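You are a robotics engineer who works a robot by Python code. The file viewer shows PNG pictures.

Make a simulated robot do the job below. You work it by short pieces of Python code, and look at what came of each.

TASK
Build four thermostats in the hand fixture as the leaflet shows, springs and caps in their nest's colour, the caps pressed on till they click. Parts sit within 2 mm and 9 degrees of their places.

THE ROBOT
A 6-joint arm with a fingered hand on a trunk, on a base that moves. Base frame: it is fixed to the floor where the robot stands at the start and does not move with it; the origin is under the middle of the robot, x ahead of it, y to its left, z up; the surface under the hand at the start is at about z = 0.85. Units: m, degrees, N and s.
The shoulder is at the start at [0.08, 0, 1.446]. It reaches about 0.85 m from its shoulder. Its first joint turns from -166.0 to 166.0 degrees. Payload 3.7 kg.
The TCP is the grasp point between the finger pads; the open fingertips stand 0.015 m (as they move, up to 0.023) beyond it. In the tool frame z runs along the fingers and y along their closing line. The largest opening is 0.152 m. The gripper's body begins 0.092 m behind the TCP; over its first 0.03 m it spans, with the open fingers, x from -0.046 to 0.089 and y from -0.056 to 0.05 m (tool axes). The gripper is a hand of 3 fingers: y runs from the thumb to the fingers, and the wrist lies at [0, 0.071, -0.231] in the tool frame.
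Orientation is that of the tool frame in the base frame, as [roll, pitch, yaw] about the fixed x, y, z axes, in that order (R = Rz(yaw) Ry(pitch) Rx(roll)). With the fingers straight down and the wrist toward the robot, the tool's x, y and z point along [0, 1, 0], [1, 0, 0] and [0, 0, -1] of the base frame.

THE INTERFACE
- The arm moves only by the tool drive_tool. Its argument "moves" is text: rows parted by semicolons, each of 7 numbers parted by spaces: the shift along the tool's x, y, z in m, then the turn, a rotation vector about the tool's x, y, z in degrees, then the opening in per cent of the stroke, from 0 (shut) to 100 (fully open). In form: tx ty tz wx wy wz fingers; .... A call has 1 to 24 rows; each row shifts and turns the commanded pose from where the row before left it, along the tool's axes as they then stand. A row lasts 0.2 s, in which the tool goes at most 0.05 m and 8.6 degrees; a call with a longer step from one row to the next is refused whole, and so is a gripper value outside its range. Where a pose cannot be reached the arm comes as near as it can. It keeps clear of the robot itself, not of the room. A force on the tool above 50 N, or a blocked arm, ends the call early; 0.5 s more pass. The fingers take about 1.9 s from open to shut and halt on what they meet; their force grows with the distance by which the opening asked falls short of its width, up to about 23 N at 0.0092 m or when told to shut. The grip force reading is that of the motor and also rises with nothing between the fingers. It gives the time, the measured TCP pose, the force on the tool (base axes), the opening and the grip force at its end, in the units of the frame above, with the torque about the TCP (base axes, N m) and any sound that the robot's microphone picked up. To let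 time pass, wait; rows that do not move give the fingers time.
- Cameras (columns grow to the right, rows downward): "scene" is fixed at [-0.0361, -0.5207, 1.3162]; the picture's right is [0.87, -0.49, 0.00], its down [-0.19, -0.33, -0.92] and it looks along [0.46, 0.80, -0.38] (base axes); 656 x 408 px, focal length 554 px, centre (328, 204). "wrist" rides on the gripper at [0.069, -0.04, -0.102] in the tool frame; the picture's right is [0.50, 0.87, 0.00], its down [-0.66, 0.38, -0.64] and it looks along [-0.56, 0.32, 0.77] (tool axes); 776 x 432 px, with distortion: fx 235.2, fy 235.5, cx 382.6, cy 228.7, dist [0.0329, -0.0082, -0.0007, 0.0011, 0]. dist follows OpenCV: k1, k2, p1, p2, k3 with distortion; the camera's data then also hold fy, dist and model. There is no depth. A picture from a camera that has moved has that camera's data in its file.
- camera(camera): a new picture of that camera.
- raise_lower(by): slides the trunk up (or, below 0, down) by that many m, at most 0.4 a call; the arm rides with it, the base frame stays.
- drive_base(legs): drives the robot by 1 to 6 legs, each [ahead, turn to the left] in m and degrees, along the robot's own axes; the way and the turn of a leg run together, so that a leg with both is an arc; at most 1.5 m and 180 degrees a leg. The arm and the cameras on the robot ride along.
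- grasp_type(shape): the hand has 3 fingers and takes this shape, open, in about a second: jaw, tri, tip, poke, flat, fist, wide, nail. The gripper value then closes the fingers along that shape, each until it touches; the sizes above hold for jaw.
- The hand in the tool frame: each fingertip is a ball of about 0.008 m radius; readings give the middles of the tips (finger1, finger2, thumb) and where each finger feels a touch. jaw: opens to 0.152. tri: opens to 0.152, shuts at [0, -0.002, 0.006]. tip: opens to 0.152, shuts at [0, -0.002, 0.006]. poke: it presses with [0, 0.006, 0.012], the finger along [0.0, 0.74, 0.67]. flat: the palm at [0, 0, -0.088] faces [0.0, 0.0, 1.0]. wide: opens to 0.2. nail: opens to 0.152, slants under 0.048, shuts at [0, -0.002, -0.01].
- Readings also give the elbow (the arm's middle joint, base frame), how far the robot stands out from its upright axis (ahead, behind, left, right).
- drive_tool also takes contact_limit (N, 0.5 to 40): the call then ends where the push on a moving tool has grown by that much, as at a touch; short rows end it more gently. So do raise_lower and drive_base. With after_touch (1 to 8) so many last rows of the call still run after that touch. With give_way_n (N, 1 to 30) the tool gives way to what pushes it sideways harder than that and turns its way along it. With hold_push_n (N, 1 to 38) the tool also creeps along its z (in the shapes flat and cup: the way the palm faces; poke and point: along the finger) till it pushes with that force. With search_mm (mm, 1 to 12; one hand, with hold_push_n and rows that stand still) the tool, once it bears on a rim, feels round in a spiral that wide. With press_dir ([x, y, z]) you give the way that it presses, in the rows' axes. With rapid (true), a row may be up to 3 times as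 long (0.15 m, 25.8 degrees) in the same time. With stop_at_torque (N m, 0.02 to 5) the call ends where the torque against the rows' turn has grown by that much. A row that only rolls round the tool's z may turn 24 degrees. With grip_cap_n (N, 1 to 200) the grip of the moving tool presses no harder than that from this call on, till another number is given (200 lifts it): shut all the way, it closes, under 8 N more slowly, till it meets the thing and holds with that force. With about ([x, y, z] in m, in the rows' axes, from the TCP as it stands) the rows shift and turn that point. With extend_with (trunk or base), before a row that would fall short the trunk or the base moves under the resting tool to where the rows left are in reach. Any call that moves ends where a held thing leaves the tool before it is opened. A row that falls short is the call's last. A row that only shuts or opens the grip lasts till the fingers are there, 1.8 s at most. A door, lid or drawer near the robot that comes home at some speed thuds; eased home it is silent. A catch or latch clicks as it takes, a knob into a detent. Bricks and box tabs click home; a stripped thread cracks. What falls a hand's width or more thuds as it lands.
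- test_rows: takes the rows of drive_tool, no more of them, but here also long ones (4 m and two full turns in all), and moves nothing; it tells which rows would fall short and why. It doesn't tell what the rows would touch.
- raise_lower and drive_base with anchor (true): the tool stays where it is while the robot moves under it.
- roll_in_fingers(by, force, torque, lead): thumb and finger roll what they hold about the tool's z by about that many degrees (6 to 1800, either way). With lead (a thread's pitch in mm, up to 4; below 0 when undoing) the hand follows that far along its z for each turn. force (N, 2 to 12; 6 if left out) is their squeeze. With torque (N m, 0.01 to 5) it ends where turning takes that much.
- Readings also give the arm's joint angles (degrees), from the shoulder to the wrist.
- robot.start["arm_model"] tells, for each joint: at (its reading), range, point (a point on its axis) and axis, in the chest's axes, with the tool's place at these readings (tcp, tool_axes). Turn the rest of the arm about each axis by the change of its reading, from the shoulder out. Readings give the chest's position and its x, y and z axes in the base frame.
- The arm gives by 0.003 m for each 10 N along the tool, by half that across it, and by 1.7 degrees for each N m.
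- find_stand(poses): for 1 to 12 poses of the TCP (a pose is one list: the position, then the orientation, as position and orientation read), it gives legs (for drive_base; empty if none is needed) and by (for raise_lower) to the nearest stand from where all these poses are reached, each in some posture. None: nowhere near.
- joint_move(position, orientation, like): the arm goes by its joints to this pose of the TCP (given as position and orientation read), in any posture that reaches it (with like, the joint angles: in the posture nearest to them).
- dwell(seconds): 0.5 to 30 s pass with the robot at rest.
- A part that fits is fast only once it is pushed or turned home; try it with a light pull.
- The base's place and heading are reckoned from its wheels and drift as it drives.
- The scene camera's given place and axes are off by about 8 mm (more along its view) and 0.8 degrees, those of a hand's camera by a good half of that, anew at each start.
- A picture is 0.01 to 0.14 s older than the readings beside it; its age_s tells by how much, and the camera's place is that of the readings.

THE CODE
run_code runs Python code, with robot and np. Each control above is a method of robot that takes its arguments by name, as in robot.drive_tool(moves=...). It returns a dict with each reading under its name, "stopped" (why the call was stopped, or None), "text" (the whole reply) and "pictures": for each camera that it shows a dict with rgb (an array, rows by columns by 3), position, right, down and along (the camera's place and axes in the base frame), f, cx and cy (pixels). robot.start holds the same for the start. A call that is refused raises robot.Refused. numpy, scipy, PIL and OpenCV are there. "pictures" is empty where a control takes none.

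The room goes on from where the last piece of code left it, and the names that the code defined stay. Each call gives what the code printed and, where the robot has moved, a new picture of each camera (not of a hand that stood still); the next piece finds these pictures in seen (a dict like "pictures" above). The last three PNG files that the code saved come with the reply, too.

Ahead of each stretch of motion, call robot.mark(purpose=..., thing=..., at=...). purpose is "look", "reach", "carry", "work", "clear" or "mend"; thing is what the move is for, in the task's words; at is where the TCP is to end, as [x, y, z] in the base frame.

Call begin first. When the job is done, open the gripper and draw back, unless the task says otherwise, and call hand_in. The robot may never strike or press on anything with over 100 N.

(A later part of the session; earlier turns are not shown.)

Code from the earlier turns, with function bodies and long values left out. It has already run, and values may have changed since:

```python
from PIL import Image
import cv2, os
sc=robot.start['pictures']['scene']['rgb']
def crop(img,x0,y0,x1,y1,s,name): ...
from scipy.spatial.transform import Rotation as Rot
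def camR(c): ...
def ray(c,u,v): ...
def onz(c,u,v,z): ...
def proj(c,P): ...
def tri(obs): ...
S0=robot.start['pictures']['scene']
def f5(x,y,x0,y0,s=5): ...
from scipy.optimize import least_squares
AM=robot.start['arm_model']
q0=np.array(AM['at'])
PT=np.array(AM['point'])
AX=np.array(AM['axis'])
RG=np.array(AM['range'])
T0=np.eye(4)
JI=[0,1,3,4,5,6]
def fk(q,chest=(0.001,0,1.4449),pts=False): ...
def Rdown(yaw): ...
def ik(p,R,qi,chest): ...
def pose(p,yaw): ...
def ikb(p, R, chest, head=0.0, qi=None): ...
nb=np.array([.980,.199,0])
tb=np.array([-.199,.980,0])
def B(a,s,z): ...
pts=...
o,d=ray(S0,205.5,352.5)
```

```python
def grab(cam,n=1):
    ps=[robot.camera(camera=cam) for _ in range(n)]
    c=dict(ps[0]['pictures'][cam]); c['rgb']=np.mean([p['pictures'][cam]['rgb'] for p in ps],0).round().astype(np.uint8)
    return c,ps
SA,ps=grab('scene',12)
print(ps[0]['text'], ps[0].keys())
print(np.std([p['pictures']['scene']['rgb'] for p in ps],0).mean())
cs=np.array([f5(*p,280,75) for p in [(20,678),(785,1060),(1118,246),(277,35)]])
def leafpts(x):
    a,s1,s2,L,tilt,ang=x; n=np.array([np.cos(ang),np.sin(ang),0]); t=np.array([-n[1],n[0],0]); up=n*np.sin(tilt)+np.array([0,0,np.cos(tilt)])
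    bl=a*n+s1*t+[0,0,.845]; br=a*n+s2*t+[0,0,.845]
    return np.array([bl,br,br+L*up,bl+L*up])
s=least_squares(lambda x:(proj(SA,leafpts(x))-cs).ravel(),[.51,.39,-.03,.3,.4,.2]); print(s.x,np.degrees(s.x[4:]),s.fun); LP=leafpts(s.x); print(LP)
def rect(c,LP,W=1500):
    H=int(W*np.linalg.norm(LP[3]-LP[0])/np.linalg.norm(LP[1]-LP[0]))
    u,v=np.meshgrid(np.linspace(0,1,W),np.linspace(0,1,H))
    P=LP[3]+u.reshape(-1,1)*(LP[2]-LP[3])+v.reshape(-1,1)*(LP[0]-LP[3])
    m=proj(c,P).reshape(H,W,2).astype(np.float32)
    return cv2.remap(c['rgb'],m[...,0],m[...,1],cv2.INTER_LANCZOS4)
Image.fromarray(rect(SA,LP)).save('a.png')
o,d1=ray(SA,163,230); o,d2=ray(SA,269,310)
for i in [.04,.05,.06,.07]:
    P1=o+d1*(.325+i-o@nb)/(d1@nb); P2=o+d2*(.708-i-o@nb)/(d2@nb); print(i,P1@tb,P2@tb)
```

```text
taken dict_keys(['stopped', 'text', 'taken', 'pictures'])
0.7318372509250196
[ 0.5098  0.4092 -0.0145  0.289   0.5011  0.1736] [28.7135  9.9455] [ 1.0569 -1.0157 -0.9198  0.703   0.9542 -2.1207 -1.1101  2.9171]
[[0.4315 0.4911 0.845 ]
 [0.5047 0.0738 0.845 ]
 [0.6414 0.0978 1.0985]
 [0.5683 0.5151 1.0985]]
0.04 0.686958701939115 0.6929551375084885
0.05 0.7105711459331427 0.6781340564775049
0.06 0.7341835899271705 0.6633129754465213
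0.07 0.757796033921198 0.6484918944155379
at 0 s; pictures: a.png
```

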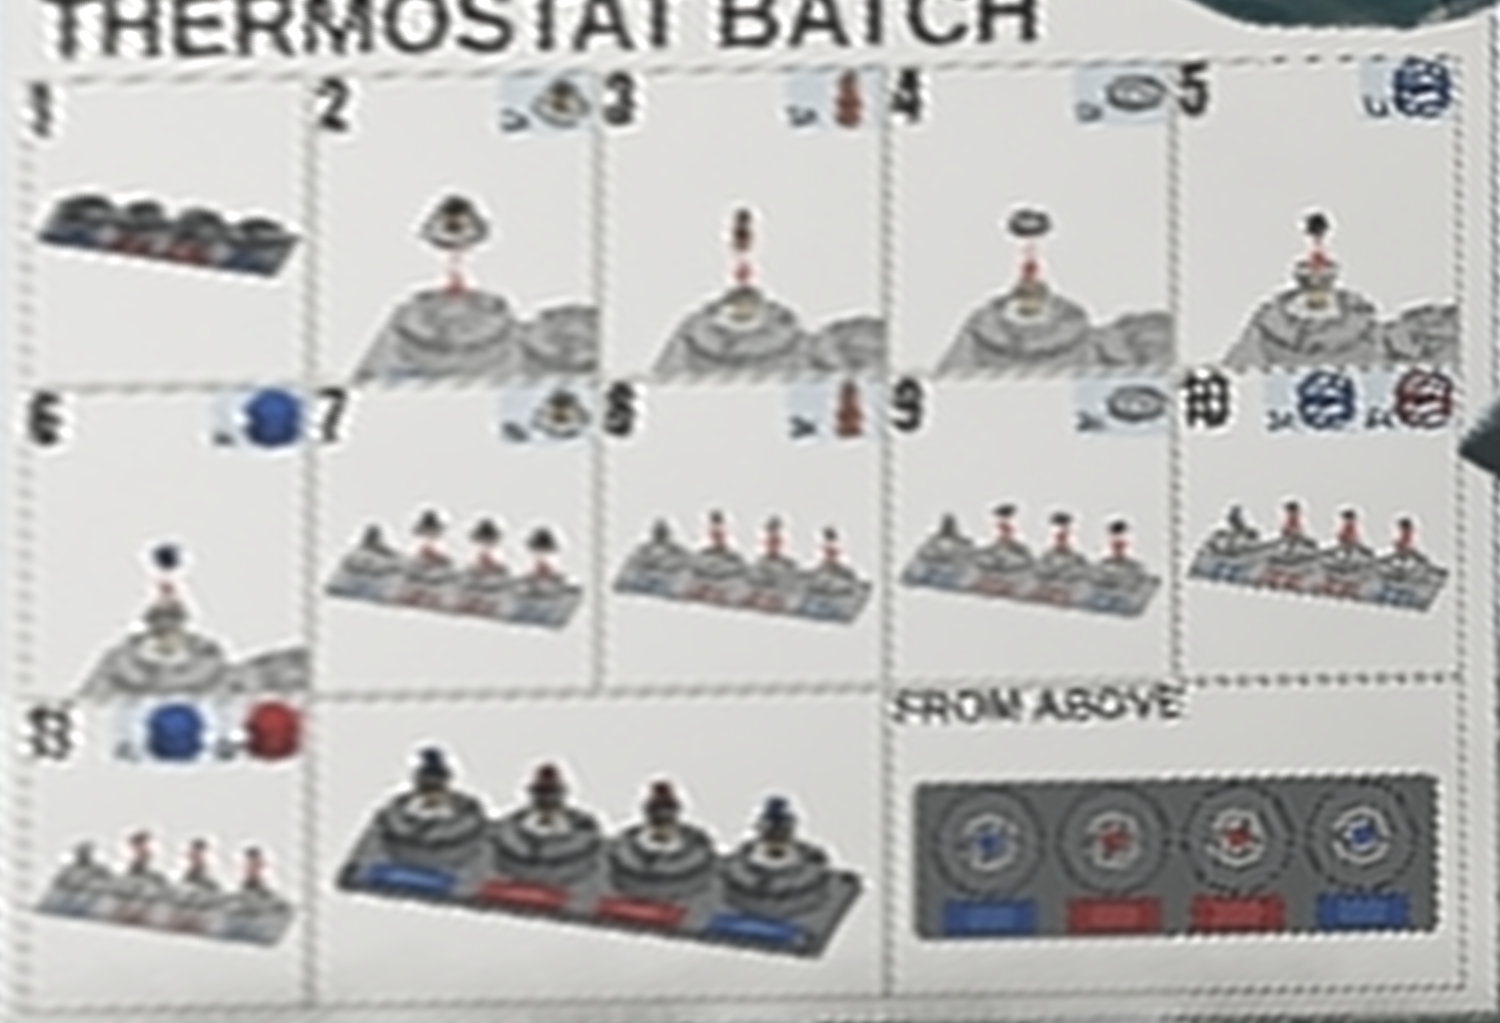

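```python
import pickle
LOG=[]; PICS=[]
ST={'r':robot.start,'p':np.array(robot.start['position']),'R':Rot.from_euler('xyz',robot.start['orientation'],degrees=True).as_matrix(),'o':100.0}
def Rof(r): return Rot.from_euler('xyz',r['orientation'],degrees=True).as_matrix()
def yawof(R): return np.degrees(np.arctan2(R[1,0],R[0,0]))%360
def pct(w): return float(np.clip(w/0.152*100,0,100))
def show(r,keys=('t','position','orientation','contact_force','wrist_torque','grip_width','grip_force','fingertips','joint angles','chest position')):
    print(r['text'])
def smoothpath(wps,rad=0.02):
    # wps: list of [x,y,z,yaw,open]; corners rounded by quadratic beziers
    W=[np.array(w,float) for w in wps]; out=[W[0]]
    for i in range(1,len(W)-1):
        a,b,c=W[i-1],W[i],W[i+1]; r=rad[i-1] if np.ndim(rad) else rad
        la=np.linalg.norm((b-a)[:3])+1e-9; lc=np.linalg.norm((c-b)[:3])+1e-9
        p0=b+(a-b)*min(r/la,0.5 if i>1 else 1.0); p2=b+(c-b)*min(r/lc,0.5 if i<len(W)-2 else 1.0)
        out+=list(np.linspace(out[-1],p0,30)[1:])
        out+=[(1-t)**2*p0+2*t*(1-t)*b+t*t*p2 for t in np.linspace(0,1,30)[1:]]
    out+=list(np.linspace(out[-1],W[-1],30)[1:])
    return np.array(out)
def sample(D,step=0.04,wstep=8.0,ostep=10.0,ease=(2,2),n=None):
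    d=np.diff(D,axis=0); c=np.maximum.reduce([np.linalg.norm(d[:,:3],axis=1)/step,np.abs(d[:,3])/wstep,np.abs(d[:,4])/ostep])+1e-9
    s=np.r_[0,np.cumsum(c)]; N=1
    def wts(N):
        k=np.arange(N); return np.minimum(1,np.minimum((k+1)/(ease[0]+1),(N-k)/(ease[1]+1)))
    while wts(N).sum()<s[-1]: N+=1
    if n: N=max(N,n)
    w=wts(N); t=np.cumsum(w)/w.sum()*s[-1]
    return np.array([np.interp(t,s,D[:,j]) for j in range(5)]).T
def torows(P,p=None,R=None,tilt=None):
    p=ST['p'].copy() if p is None else p; R=ST['R'].copy() if R is None else R; rows=[]
    R0=R.copy(); E0=R0@Rdown(yawof(R0)).T; e0=Rot.from_matrix(E0).as_rotvec(); e1=np.zeros(3) if tilt is None else np.array(tilt)
    for i,w in enumerate(P):
        f=(i+1)/len(P)
        Rn=Rot.from_rotvec(e0*(1-f)+e1*f).as_matrix()@Rdown(w[3]); dt=R.T@(w[:3]-p); dw=np.degrees(Rot.from_matrix(R.T@Rn).as_rotvec())
        rows.append(' '.join('%.5f'%x for x in dt)+' '+' '.join('%.3f'%x for x in dw)+' %.2f'%w[4]); p=w[:3].copy(); R=Rn
    return rows,p,R
def here():
    y=yawof(ST['R']); y=y if y>60 else y+360
    return np.r_[ST['p'],y,ST['o']]
def plan(wps,rad=0.02,**k):
    return sample(smoothpath([here()]+list(wps),rad),**k)
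def test(P):
    rows,_,_=torows(P); r=robot.test_rows(moves='; '.join(rows[:24])); print(len(rows),r['text'])
def simq(P,q=None,chest=None,head=None):
    r=ST['r']; q=np.array(r['joint angles']) if q is None else q; chest=np.array(r['chest position']) if chest is None else chest; head=r['robot x, y, heading'][2] if head is None else head
    out=[]
    for w in P:
        q,e=ikb(w[:3],Rdown(w[3]),chest,head,q if q[3]>22 else q+[0,-10,0,20,0,0,0]); out.append(np.r_[w,q[JI],e])
    return np.array(out)
P=plan([np.r_[B(.47,-.13,.945),150,80],np.r_[B(.415,.03,.975),222,50]],rad=.06)
np.set_printoptions(precision=3); print(simq(P)); np.set_printoptions(precision=4)
test(P)
```

```text
[[   0.528   -0.079    0.924   92.588   99.137    8.57    50.031   25.231   -7.745 -115.     -11.711    4.664]
 [   0.524   -0.075    0.926   97.765   97.411    7.506   49.667   25.819  -10.619 -115.     -16.148    9.101]
 [   0.518   -0.068    0.929  105.529   94.808    5.889   48.692   27.549  -14.86  -115.     -22.891   15.951]
 [   0.513   -0.062    0.932  113.294   92.179    4.256   47.076   30.536  -19.014 -115.     -29.84    22.852]
 [   0.507   -0.055    0.935  121.059   89.521    2.642   44.552   35.291  -23.098 -115.     -37.193   29.347]
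 [   0.5     -0.047    0.938  128.824   86.829    1.1     40.636   42.754  -27.155 -115.     -45.268   34.542]
 [   0.494   -0.039    0.94   136.588   84.098   -0.373   35.036   53.58   -31.154 -115.     -54.225   36.829]
 [   0.487   -0.03     0.943  144.353   81.32    -2.042   29.306   64.979  -34.727 -115.     -63.099   34.916]
 [   0.48    -0.02     0.946  152.118   78.483   -4.099   24.906   74.148  -37.607 -115.     -71.01    29.603]
 [   0.473   -0.009    0.949  159.882   75.571   -6.515   21.592   81.408  -39.858 -115.     -78.046   22.392]
 [   0.465    0.003    0.952  167.647   72.562   -9.265   18.948   87.452  -41.578 -115.     -84.387   14.417]
 [   0.456    0.018    0.956  175.412   69.412  -12.402   16.716   92.686  -42.834 -115.     -90.091    6.63 ]
 [   0.447    0.033    0.959  183.176   66.176  -15.75    14.772   97.242  -43.658 -114.771  -95.3      0.   ]
 [   0.438    0.049    0.962  190.941   62.941  -18.772   12.729  100.936  -43.718 -112.944 -100.002    0.   ]
 [   0.428    0.065    0.965  198.706   59.706  -21.81    10.857  104.312  -43.443 -111.065 -104.483    0.   ]
 [   0.419    0.081    0.969  206.471   56.471  -24.848    9.158  107.387  -42.861 -109.158 -108.788    0.   ]
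 [   0.41     0.096    0.972  214.235   53.235  -27.868    7.634  110.174  -41.997 -107.241 -112.963    0.   ]
 [   0.404    0.107    0.974  219.412   51.078  -29.863    6.718  111.877  -41.274 -105.966 -115.696    0.   ]
 [   0.401    0.112    0.975  222.      50.     -30.852    6.291  112.683  -40.869 -105.331 -117.051    0.   ]]
19 would fall short: row 2, 3, 4, 5, 6, 7, 8, 9, 11 (row 2: joint 5 at its end (1 is at the shoulder); short by 0.008 m and 5.0 degrees; another posture of the arm reaches the last pose; with extend_with the robot looks for a place from which the rows are in reach)
fingertips at the last pose, as now bent (base frame): [[0.319, 0.095, 0.968], [0.428, 0.192, 0.968], [0.458, 0.05, 0.968]]
at 0 s; pictures: scene, wrist
```

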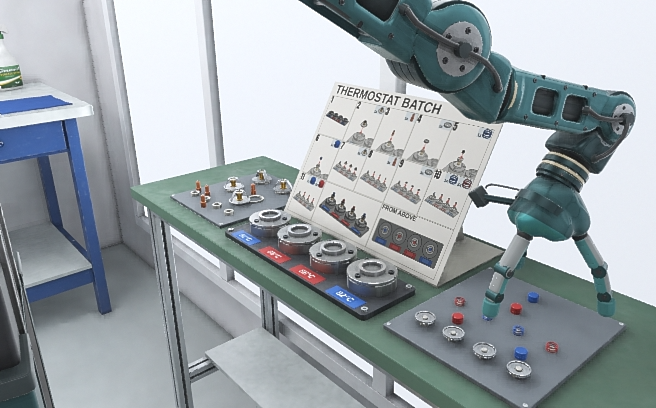

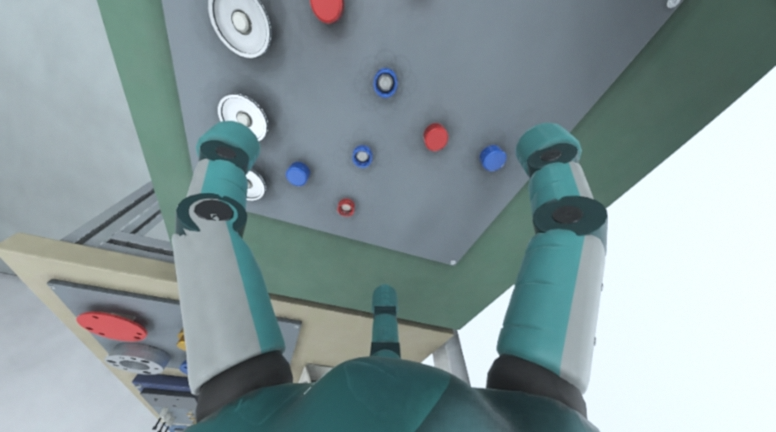

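```python
def Rw(w):
    R=Rdown(w[3])
    return Rot.from_rotvec(np.radians([w[5],w[6],0])).as_matrix()@R if len(w)>5 else R
def torows(P,p=None,R=None):
    p=ST['p'].copy() if p is None else p; R=ST['R'].copy() if R is None else R; rows=[]
    for i,w in enumerate(P):
        Rn=Rw(w); dt=R.T@(w[:3]-p); dw=np.degrees(Rot.from_matrix(R.T@Rn).as_rotvec())
        rows.append(' '.join('%.5f'%x for x in dt)+' '+' '.join('%.3f'%x for x in dw)+' %.2f'%w[4]); p=w[:3].copy(); R=Rn
    return rows,p,R
def simq(P,q=None,chest=None,head=None):
    r=ST['r']; q=np.array(r['joint angles']) if q is None else q; chest=np.array(r['chest position']) if chest is None else chest; head=r['robot x, y, heading'][2] if head is None else head
    out=[]
    for w in P:
        q,e=ikb(w[:3],Rw(w),chest,head,q if q[3]>22 else q+[0,-10,0,20,0,0,0]); out.append(np.r_[w[:5],q[JI],e])
    return np.array(out)
P=plan([np.r_[B(.48,-.12,.95),140,100],np.r_[B(.44,.03,.965),203,100]],rad=.06,wstep=7.5)
f=np.sin(np.pi*np.clip((P[:,3]-90)/(203-90),0,1))
P=np.c_[P,0*f,-9*f]
np.set_printoptions(precision=3); Q=simq(P); print(Q)
test(P)
q=np.zeros(7); q[JI]=Q[-1,5:11]
for c,h in [((0,0),30),((0,0),60),((0,0),90.5),((.015,.08),90.5),((.03,.156),90.5),((.03,.156),60),((.03,.156),36.5)]:
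    q,e=ikb(P[-1,:3],Rdown(203),B(*c,1.445),h,q); print(c,h,q[JI],e)
np.set_printoptions(precision=4)
```

```text
[[   0.528   -0.078    0.925   92.354  100.       8.558   49.69    25.979   -7.498 -115.     -11.466    6.286]
 [   0.525   -0.073    0.927   97.062  100.       7.459   48.59    28.146   -9.906 -115.     -15.391   13.786]
 [   0.52    -0.064    0.931  104.125  100.       5.779   46.298   32.579  -13.548 -115.     -21.355   24.454]
 [   0.514   -0.055    0.935  111.187  100.       4.077   42.88    39.042  -17.26  -115.     -27.59    33.739]
 [   0.509   -0.046    0.938  118.25   100.       2.417   37.726   48.644  -21.108 -115.     -34.442   40.375]
 [   0.504   -0.036    0.941  125.312  100.       0.737   31.229   60.782  -25.002 -115.     -41.829   42.757]
 [   0.498   -0.026    0.945  132.375  100.      -1.233   25.831   71.142  -28.607 -115.     -48.788   40.933]
 [   0.492   -0.015    0.948  139.437  100.      -3.548   22.08    78.652  -31.847 -115.     -55.083   36.63 ]
 [   0.485   -0.003    0.95   146.5    100.      -6.148   19.429   84.209  -34.765 -115.     -60.911   31.202]
 [   0.479    0.01     0.953  153.562  100.      -8.989   17.495   88.457  -37.365 -115.     -66.414   25.425]
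 [   0.472    0.024    0.955  160.625  100.     -12.052   16.06    91.752  -39.619 -115.     -71.647   19.772]
 [   0.464    0.039    0.957  167.687  100.     -15.303   15.005   94.307  -41.491 -115.     -76.646   14.489]
 [   0.456    0.055    0.958  174.75   100.     -18.538   14.298   96.322  -42.979 -115.     -81.627    9.371]
 [   0.448    0.07     0.96   181.812  100.     -21.68    13.879   97.948  -44.043 -115.     -86.636    4.344]
 [   0.441    0.086    0.962  188.875  100.     -24.654   13.653   99.269  -44.603 -114.851  -91.637    0.   ]
 [   0.433    0.101    0.963  195.937  100.     -27.221   13.349  100.17   -44.395 -113.69   -96.456    0.   ]
 [   0.428    0.112    0.964  200.646  100.     -28.844   13.225  100.7    -43.984 -112.914  -99.636    0.   ]
 [   0.425    0.117    0.965  203.     100.     -29.631   13.183  100.949  -43.7   -112.523 -101.212    0.   ]]
18 would fall short: row 1, 2, 3, 4, 5, 6, 7, 8 (row 1: joint 5 at its end (1 is at the shoulder); short by 0.003 m and 2.0 degrees; another posture of the arm reaches the last pose; with extend_with the robot looks for a place from which the rows are in reach)
fingertips at the last pose, as now bent (base frame): [[0.343, 0.127, 0.958], [0.477, 0.184, 0.958], [0.459, 0.04, 0.958]]
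(0, 0) 30 [   6.612   12.014  102.598  -42.778 -108.85  -106.131] 5.994170361780666e-13
(0, 0) 60 [  42.497   14.775   98.604  -41.327 -104.333 -109.435] 2.419862100638362e-13
(0, 0) 90.5 [  76.124   20.712   89.481  -40.191 -100.024 -109.558] 2.421783322190994e-13
(0.015, 0.08) 90.5 [  87.534   18.858   92.406  -37.263  -94.17  -118.615] 3.7830459264548153e-13
(0.03, 0.156) 90.5 [  98.579   19.503   91.397  -33.427  -87.903 -126.807] 3.5622080517936523e-13
(0.03, 0.156) 60 [  67.306   12.72   101.594  -33.713  -91.141 -128.1  ] 3.5707021230113287e-13
(0.03, 0.156) 36.5 [  40.665    8.525  107.41   -34.982  -94.085 -126.665] 3.148560274754653e-13
at 0 s; pictures: scene, wrist
```

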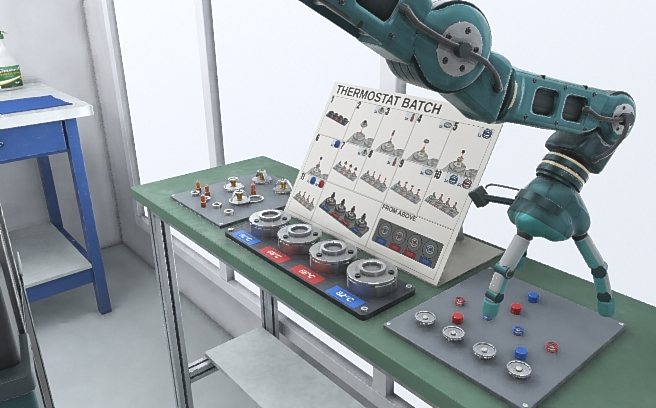

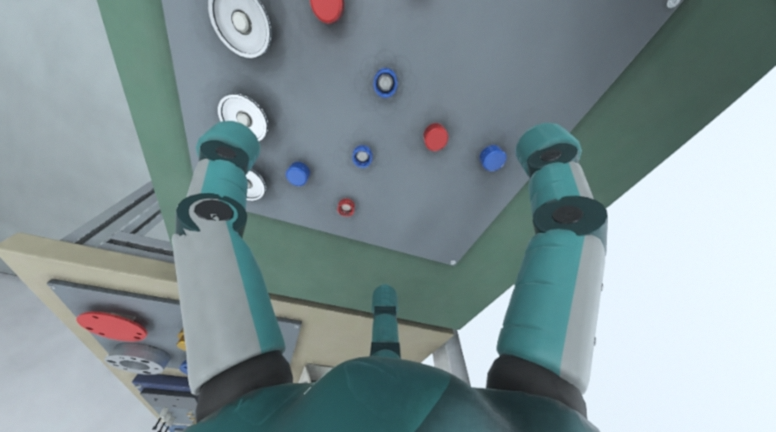

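```python
def T2w(T,o):
    R=T[:3,:3]; z=R[:,2]; ax=np.cross([0,0,-1],z); s=np.linalg.norm(ax); rv=ax/(s+1e-12)*np.arcsin(min(s,1))
    R2=Rot.from_rotvec(-rv).as_matrix()@R; y=yawof(R2)
    return np.r_[T[:3,3],y if y>60 else y+360,o,np.degrees(rv[:2])]
qa=np.array(robot.start['joint angles']); ch=np.array(robot.start['chest position'])
qb,e=ikb(B(.44,.03,.965),Rdown(203),ch,0.0)
k=np.arange(19); w=np.minimum(1,np.minimum((k+1)/3,(19-k)/3)); tt=np.cumsum(w)/w.sum()
off=ST['p']-fk(qa,ch)[:3,3]; P=[]
for t in tt:
    q=qa*(1-t)+qb*t; q[5]+=5*np.sin(np.pi*t)**.7 if t<.9999 else 0
    w=T2w(fk(q,ch),100); w[:3]+=off*(1-t); P.append(w)
P=np.array(P); np.set_printoptions(precision=3); print(np.c_[P,P[:,:3]@nb,P[:,:3]@tb]); np.set_printoptions(precision=4); test(P)
```

```text
[[  0.535  -0.076   0.921  92.383 100.      0.291  -1.314   0.509  -0.181]
 [  0.543  -0.065   0.919  97.199 100.      0.976  -3.325   0.519  -0.172]
 [  0.552  -0.048   0.916 104.489 100.      2.187  -5.707   0.532  -0.156]
 [  0.558  -0.03    0.914 111.842 100.      3.509  -7.499   0.541  -0.14 ]
 [  0.562  -0.012   0.914 119.227 100.      4.847  -8.757   0.548  -0.124]
 [  0.563   0.005   0.914 126.609 100.      6.112  -9.52    0.553  -0.107]
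 [  0.561   0.022   0.915 133.953 100.      7.225  -9.835   0.555  -0.09 ]
 [  0.558   0.038   0.917 141.22  100.      8.118  -9.756   0.554  -0.073]
 [  0.551   0.054   0.919 148.376 100.      8.735  -9.343   0.551  -0.057]
 [  0.543   0.067   0.922 155.386 100.      9.038  -8.663   0.546  -0.042]
 [  0.533   0.08    0.925 162.22  100.      9.004  -7.785   0.539  -0.028]
 [  0.522   0.09    0.929 168.851 100.      8.623  -6.773   0.529  -0.015]
 [  0.509   0.099   0.934 175.256 100.      7.902  -5.686   0.518  -0.004]
 [  0.495   0.107   0.939 181.418 100.      6.858  -4.575   0.506   0.006]
 [  0.479   0.112   0.945 187.32  100.      5.518  -3.475   0.492   0.015]
 [  0.463   0.116   0.951 192.945 100.      3.913  -2.407   0.476   0.021]
 [  0.445   0.117   0.958 198.26  100.      2.075  -1.354   0.46    0.026]
 [  0.433   0.117   0.963 201.568 100.      0.73   -0.588   0.447   0.029]
 [  0.425   0.117   0.965 203.    100.      0.      0.      0.44    0.03 ]]
19 every row is in reach
fingertips at the last pose, as now bent (base frame): [[0.343, 0.127, 0.958], [0.477, 0.184, 0.958], [0.459, 0.04, 0.958]]
at 0 s; pictures: scene, wrist
```

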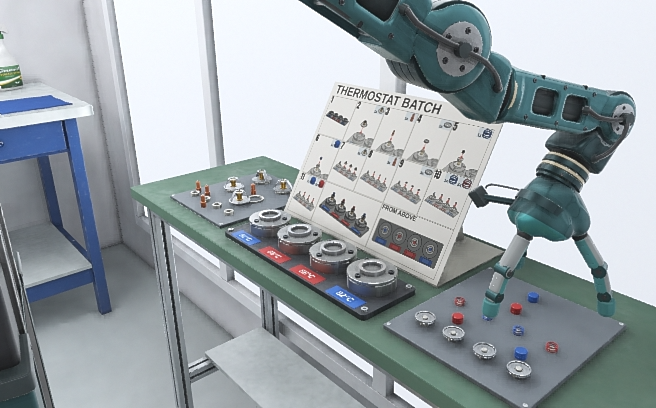

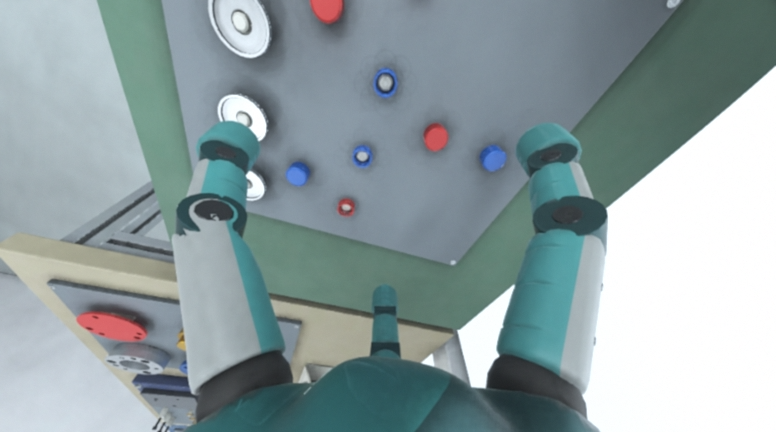

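```python
CAMT=np.array([0.069,-0.04,-0.102])
def handpts(w):
    R=Rw(w); r=0.008+0.076*w[4]/100; out=[]
    for ang in (30,150,270):
        u=np.array([np.cos(np.radians(ang)),np.sin(np.radians(ang)),0])
        out+=[(u*r+[0,0,.006],.012),(u*(r+.004)+[0,0,-.025],.014),(u*(.5*r+.022)+[0,0,-.06],.016)]
    out+=[(np.array([0,0,-.115]),.056),(CAMT+[.005,-.003,-.012],.028),(np.array([0,.026,-.177]),.05),(np.array([0,.071,-.231]),.06)]
    return [(w[:3]+R@p,rr) for p,rr in out]
def leafclear(w,LPx=None):
    L=LP if LPx is None else LPx
    ex=(L[1]-L[0]); W=np.linalg.norm(ex); ex=ex/W; ey=L[3]-L[0]; H=np.linalg.norm(ey)+.04; ey=ey/np.linalg.norm(ey); m=9
    for p,rr in handpts(w):
        d=p-L[0]; c=L[0]+ex*np.clip(d@ex,0,W)+ey*np.clip(d@ey,0,H); m=min(m,np.linalg.norm(p-c)-rr)
    return m
P=plan([np.r_[B(.492,-.17,.927),165,100],np.r_[B(.44,.03,.965),203,100]],rad=.012,wstep=7.5)
P=plan([np.r_[B(.50,-.18,.923),140,100],np.r_[B(.475,-.135,.935),178,100],np.r_[B(.44,.03,.965),203,100]],rad=[.01,.03],wstep=7.8)
np.set_printoptions(precision=3); Q=simq(P); print(np.c_[Q,[leafclear(w) for w in P]]); np.set_printoptions(precision=4); test(P)
```

```text
[[   0.53    -0.081    0.923   92.502  100.       8.75    49.896   25.561   -7.812 -115.     -11.818    2.811    0.073]
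 [   0.529   -0.08     0.923   97.505  100.       8.056   49.253   26.83   -10.826 -115.     -16.49     3.547    0.068]
 [   0.528   -0.08     0.923  105.009  100.       7.031   47.859   29.613  -15.296 -115.     -23.645    4.716    0.064]
 [   0.528   -0.079    0.923  112.514  100.       6.035   45.893   33.581  -19.685 -115.     -31.053    5.608    0.062]
 [   0.527   -0.078    0.923  120.018  100.       5.071   43.305   38.865  -23.953 -115.     -38.786    5.614    0.063]
 [   0.526   -0.076    0.924  127.523  100.       4.12    40.157   45.397  -28.026 -115.     -46.83     3.919    0.065]
 [   0.524   -0.075    0.924  135.027  100.       3.122   36.797   52.528  -31.757 -114.932  -54.961    0.       0.069]
 [   0.522   -0.072    0.924  142.532  100.       2.171   34.414   57.102  -34.694 -113.169  -62.278    0.       0.075]
 [   0.517   -0.067    0.926  150.037  100.       0.898   31.42    62.913  -37.148 -111.795  -69.52     0.       0.083]
 [   0.51    -0.059    0.929  157.541  100.      -0.562   28.266   68.974  -39.056 -110.368  -76.514    0.       0.091]
 [   0.504   -0.05     0.931  165.046  100.      -2.063   25.273   74.606  -40.375 -108.6    -83.144    0.       0.097]
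 [   0.496   -0.039    0.934  172.55   100.      -3.902   22.309   80.125  -41.16  -106.902  -89.314    0.       0.077]
 [   0.485   -0.021    0.938  180.055  100.      -6.723   19.27    85.851  -41.572 -105.91   -94.725    0.       0.048]
 [   0.47     0.013    0.945  186.152  100.     -11.993   16.604   91.394  -42.09  -107.526  -97.344    0.       0.013]
 [   0.455    0.047    0.952  191.768  100.     -17.689   14.766   95.621  -42.634 -109.341  -98.982    0.       0.02 ]
 [   0.44     0.082    0.958  197.384  100.     -23.605   13.629   98.785  -43.175 -111.017 -100.234    0.       0.035]
 [   0.43     0.105    0.963  201.128  100.     -27.618   13.256  100.336  -43.528 -112.043 -100.91     0.       0.046]
 [   0.425    0.117    0.965  203.     100.     -29.631   13.183  100.949  -43.7   -112.523 -101.212    0.       0.051]]
18 would fall short: row 4 (row 4: joint 5 at its end (1 is at the shoulder); short by 0.003 m and 8.0 degrees; another posture of the arm reaches the last pose; with extend_with the robot looks for a place from which the rows are in reach)
fingertips at the last pose, as now bent (base frame): [[0.343, 0.127, 0.958], [0.477, 0.184, 0.958], [0.459, 0.04, 0.958]]
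at 0 s; pictures: scene, wrist
```

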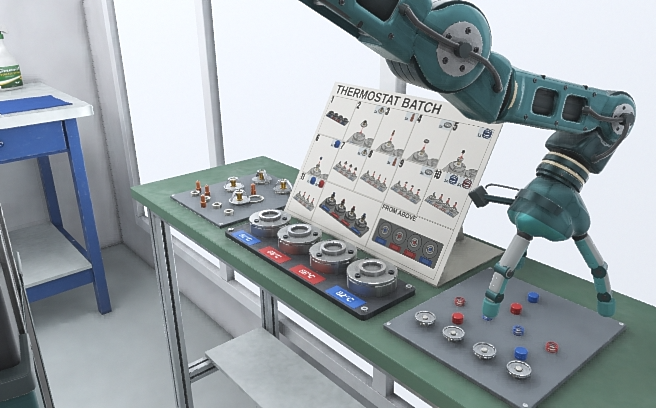

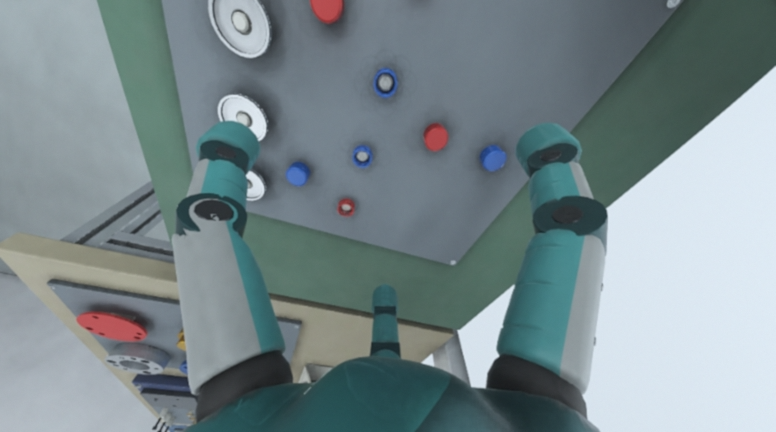

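```python
P=plan([np.r_[B(.512,-.183,.921),115,100],np.r_[B(.505,-.18,.922),142,100],np.r_[B(.448,-.135,.938),184,100],np.r_[B(.435,.03,.965),204,100]],rad=[.003,.01,.03],wstep=7.8)
f=np.sin(np.pi*np.clip((P[:,3]-90)/(160-90),0,1))
P=np.c_[P,0*f,-1.5*f]
np.set_printoptions(precision=3); Q=simq(P); print(np.c_[Q,[leafclear(w) for w in P]]); np.set_printoptions(precision=4); test(P)
```

```text
[[   0.531   -0.081    0.923   92.599  100.       8.715   49.749   25.931   -7.834 -115.     -11.894    2.416    0.073]
 [   0.532   -0.08     0.923   97.798  100.       7.952   48.804   27.956  -10.899 -115.     -16.721    2.241    0.068]
 [   0.535   -0.079    0.922  105.596  100.       6.828   46.978   31.85   -15.462 -115.     -24.114    1.555    0.063]
 [   0.537   -0.078    0.921  113.394  100.       5.761   44.674   36.709  -19.967 -115.     -31.775    0.509    0.06 ]
 [   0.536   -0.077    0.921  121.192  100.       4.791   42.092   41.996  -24.335 -114.748  -39.693    0.       0.061]
 [   0.534   -0.077    0.922  128.991  100.       3.912   39.54    47.04   -28.387 -113.912  -47.664    0.       0.063]
 [   0.531   -0.076    0.922  136.789  100.       3.056   36.949   52.056  -31.996 -112.667  -55.603    0.       0.068]
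 [   0.526   -0.073    0.923  144.587  100.       2.121   33.934   57.859  -35.136 -111.466  -63.633    0.       0.076]
 [   0.515   -0.068    0.926  152.385  100.       0.889   29.942   65.549  -37.831 -110.897  -71.934    0.       0.088]
 [   0.503   -0.062    0.929  160.183  100.      -0.361   26.13    72.71   -39.825 -109.815  -79.91     0.       0.1  ]
 [   0.491   -0.056    0.932  167.981  100.      -1.569   22.2     79.847  -41.036 -108.046  -87.322    0.       0.099]
 [   0.478   -0.047    0.935  175.779  100.      -3.027   18.478   86.427  -41.561 -106.12   -94.14     0.       0.079]
 [   0.465   -0.032    0.939  183.577  100.      -5.479   14.957   92.643  -41.616 -104.726  -99.976    0.       0.057]
 [   0.453    0.002    0.946  189.692  100.     -11.014   12.708   97.3    -41.985 -106.155 -102.066    0.       0.03 ]
 [   0.442    0.04     0.952  194.461  100.     -17.27    11.812  100.004  -42.575 -108.427 -102.263    0.       0.035]
 [   0.431    0.078    0.959  199.231  100.     -23.617   11.659  101.665  -43.166 -110.524 -102.219    0.       0.045]
 [   0.424    0.103    0.963  202.41   100.     -27.824   11.96   102.21   -43.54  -111.785 -102.108    0.       0.053]
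 [   0.42     0.116    0.965  204.     100.     -29.904   12.228  102.317  -43.716 -112.364 -102.038    0.       0.056]]
18 every row is in reach
fingertips at the last pose, as now bent (base frame): [[0.338, 0.125, 0.958], [0.471, 0.184, 0.958], [0.456, 0.04, 0.958]]
at 0 s; pictures: scene, wrist
```

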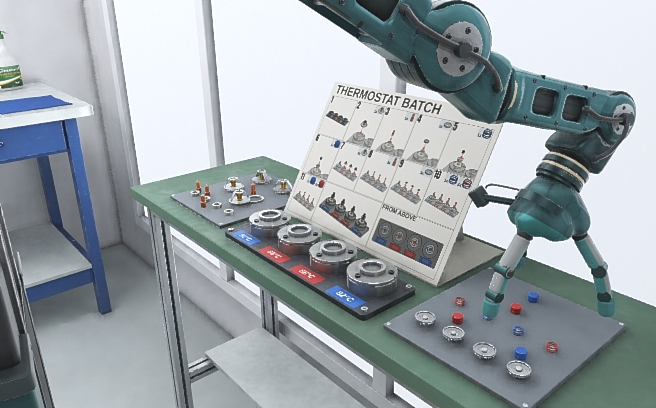

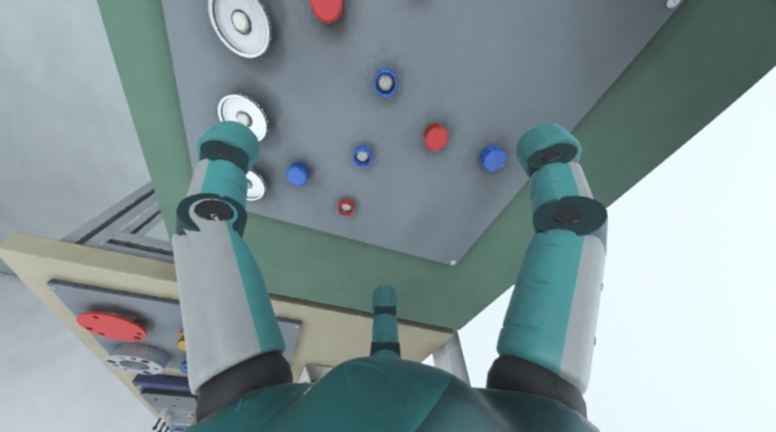

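```python
def snap(r,tag,n=4):
    c,_=grab('wrist',n); c['tag']=tag; c['r']={k:v for k,v in r.items() if k!='pictures'}; c['cmd']=(ST['p'].copy(),ST['R'].copy()); PICS.append(c); return c
def go(P,tag=None,quiet=False,**k):
    r=None
    for i in range(0,len(P),24):
        rows,p,R=torows(P[i:i+24]); r=robot.drive_tool(moves='; '.join(rows),**k)
        ST['r']=r; ST['o']=float(P[min(i+23,len(P)-1)][4]); LOG.append({a:b for a,b in r.items() if a!='pictures'})
        if r['stopped']: 
            ST['p']=np.array(r['position']); ST['R']=Rof(r); break
        ST['p'],ST['R']=p,R
    LOG[-1]['cmd']=(ST['p'].copy(),ST['R'].copy())
    if not quiet: print(r['text'])
    print('meas-cmd mm',(np.array(r['position'])-ST['p'])*1000,'deg',np.degrees(Rot.from_matrix(Rof(r)@ST['R'].T).as_rotvec()).round(2),'stopped',r['stopped'])
    if tag: snap(r,tag)
    return r
snap(robot.start,'start')
robot.mark(purpose='look',thing='leaflet',at=[float(x) for x in P[-1,:3]])
r=go(P,'leaf')
c=PICS[-1]
Image.fromarray(rect(c,LP)).save('a.png')
Image.fromarray(c['rgb'][::-1,::-1]).resize((1552,864),Image.LANCZOS).save('b.png')
```

```text
t: 4.0
position: [0.4213, 0.1149, 0.9654]
orientation: [-179.8, -0.1, -156.1]
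contact_force: [-0.2, -0.3, -0.3]
wrist_torque: [0.0, 0.0, 0.03]
grip_width: 0.1519
grip_force: 0.1
shape: jaw
fingertips: [[0.0729, 0.042, 0.0058], [-0.0729, 0.0424, 0.0062], [-0.0004, -0.084, 0.0061]]
joint angles: [-29.9, 12.6, 0.0, 101.7, -43.8, -112.1, -102.1]
elbow: [0.1755, 0.0549, 1.1191]
joints allow a turn about the tool's z of: [0.0, -70.0]
trunk travel left (down, up): [-0.807, 0.033]
robot x, y, heading: [0.0, -0.0003, 0.2]
stands out: [0.484, 0.268, 0.304, 0.304]
chest position: [0.0007, 0.0004, 1.4449]
chest axes: [[1.0, 0.0, 0.0001], [0.0, 1.0, -0.0002], [-0.0001, 0.0002, 1.0]]
meas-cmd mm [ 0.97  -1.065  0.4  ] deg [-0.22  0.01 -0.1 ] stopped None
at 4 s; pictures: scene, wrist, a.png, b.png
```

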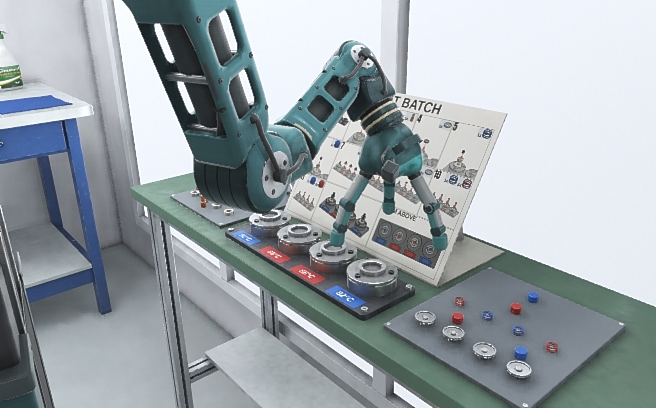

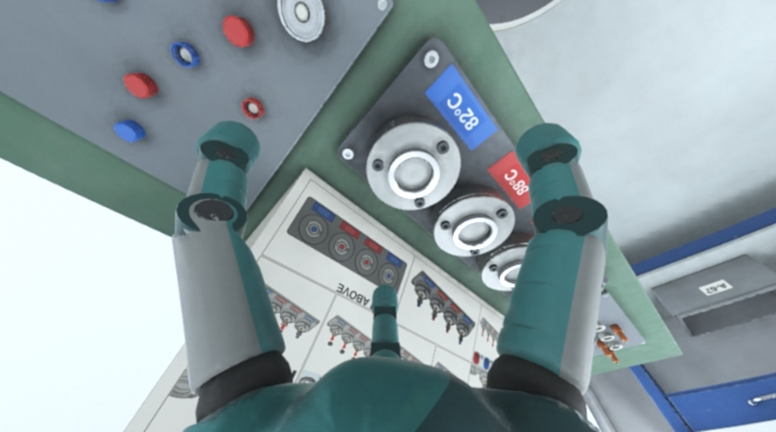

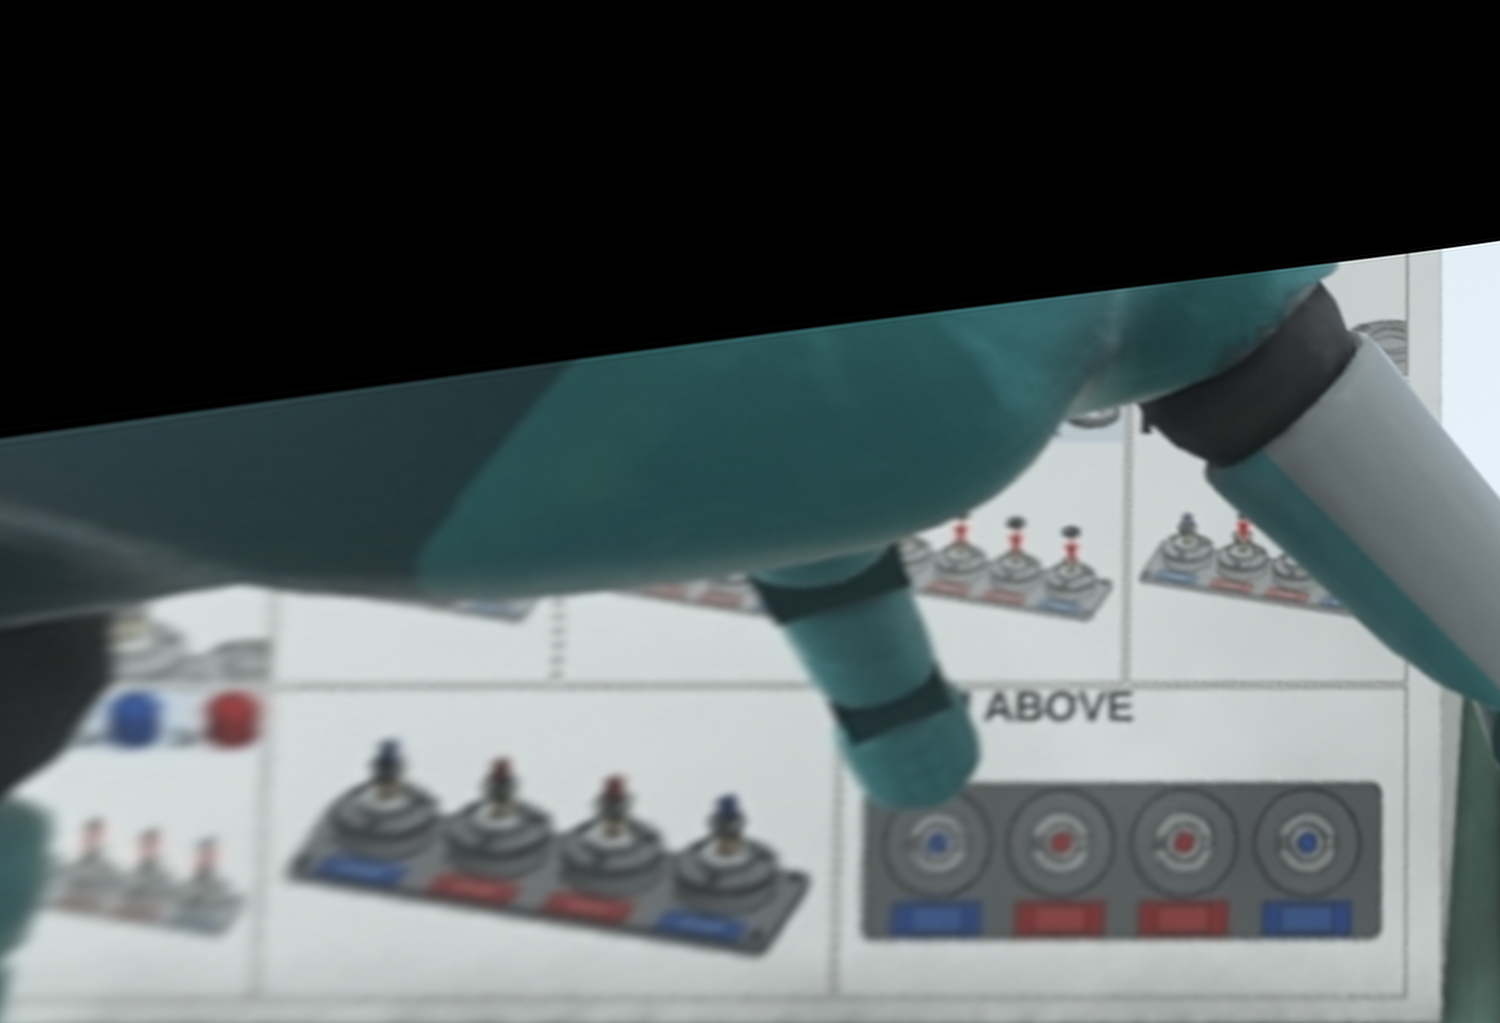

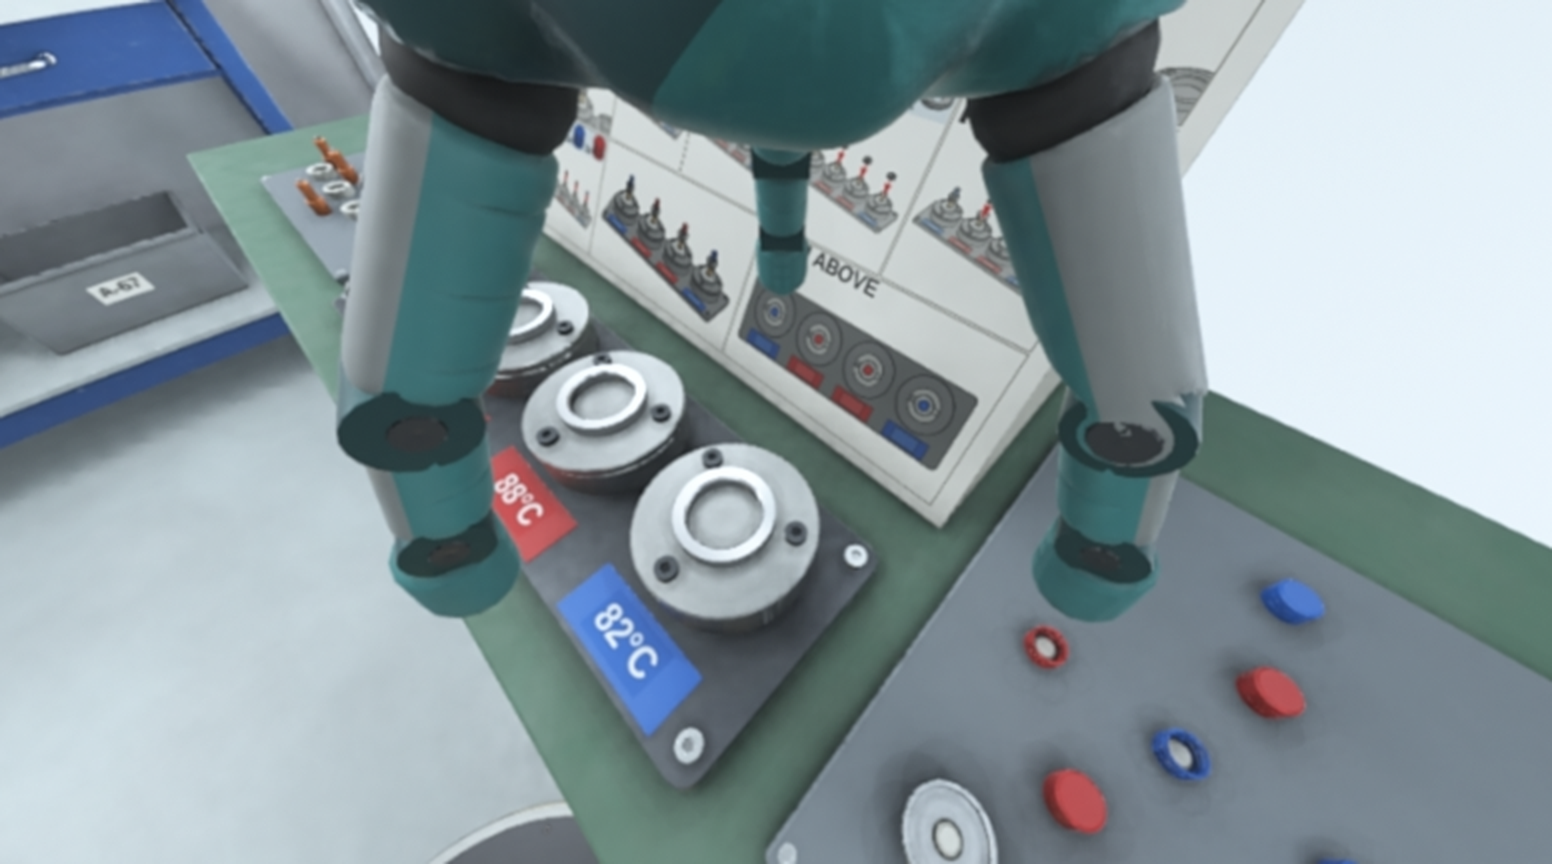

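```python
for c in PICS:
    R=Rof(c['r']); p=np.array(c['r']['position'])
    print(c['tag'],R.T@(c['position']-p), (R.T@camR(c)).T.ravel(), c['position'])
c=PICS[-1]
for uv in [(492,29),(520,24),(545,11),(560,0)]:
    o,d=ray(c,*uv); print(uv,[ (round(onz(c,*uv,z)@nb,3),round(onz(c,*uv,z)@tb,3)) for z in (0,.3,.5)])
crop(c['rgb'],440,0,620,100,6,'a.png')
crop(c['rgb'],280,100,540,350,5,'b.png')
```

```text
start [ 0.0705 -0.0392 -0.1027] [ 0.5004  0.8658 -0.0035 -0.6628  0.3804 -0.645  -0.557   0.325   0.7642] [ 0.4907 -0.0104  1.0262]
leaf [ 0.0683 -0.0403 -0.1035] [ 0.5006  0.8657  0.0001 -0.6627  0.3833 -0.6433 -0.5569  0.3221  0.7656] [0.3752 0.0508 1.0692]
(492, 29) [(np.float64(0.131), np.float64(0.252)), (np.float64(0.2), np.float64(0.174)), (np.float64(0.247), np.float64(0.122))]
(520, 24) [(np.float64(0.062), np.float64(0.311)), (np.float64(0.151), np.float64(0.216)), (np.float64(0.21), np.float64(0.154))]
(545, 11) [(np.float64(-0.007), np.float64(0.341)), (np.float64(0.101), np.float64(0.238)), (np.float64(0.173), np.float64(0.17))]
(560, 0) [(np.float64(-0.05), np.float64(0.35)), (np.float64(0.07), np.float64(0.245)), (np.float64(0.15), np.float64(0.175))]
at 4 s; pictures: a.png, b.png
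```

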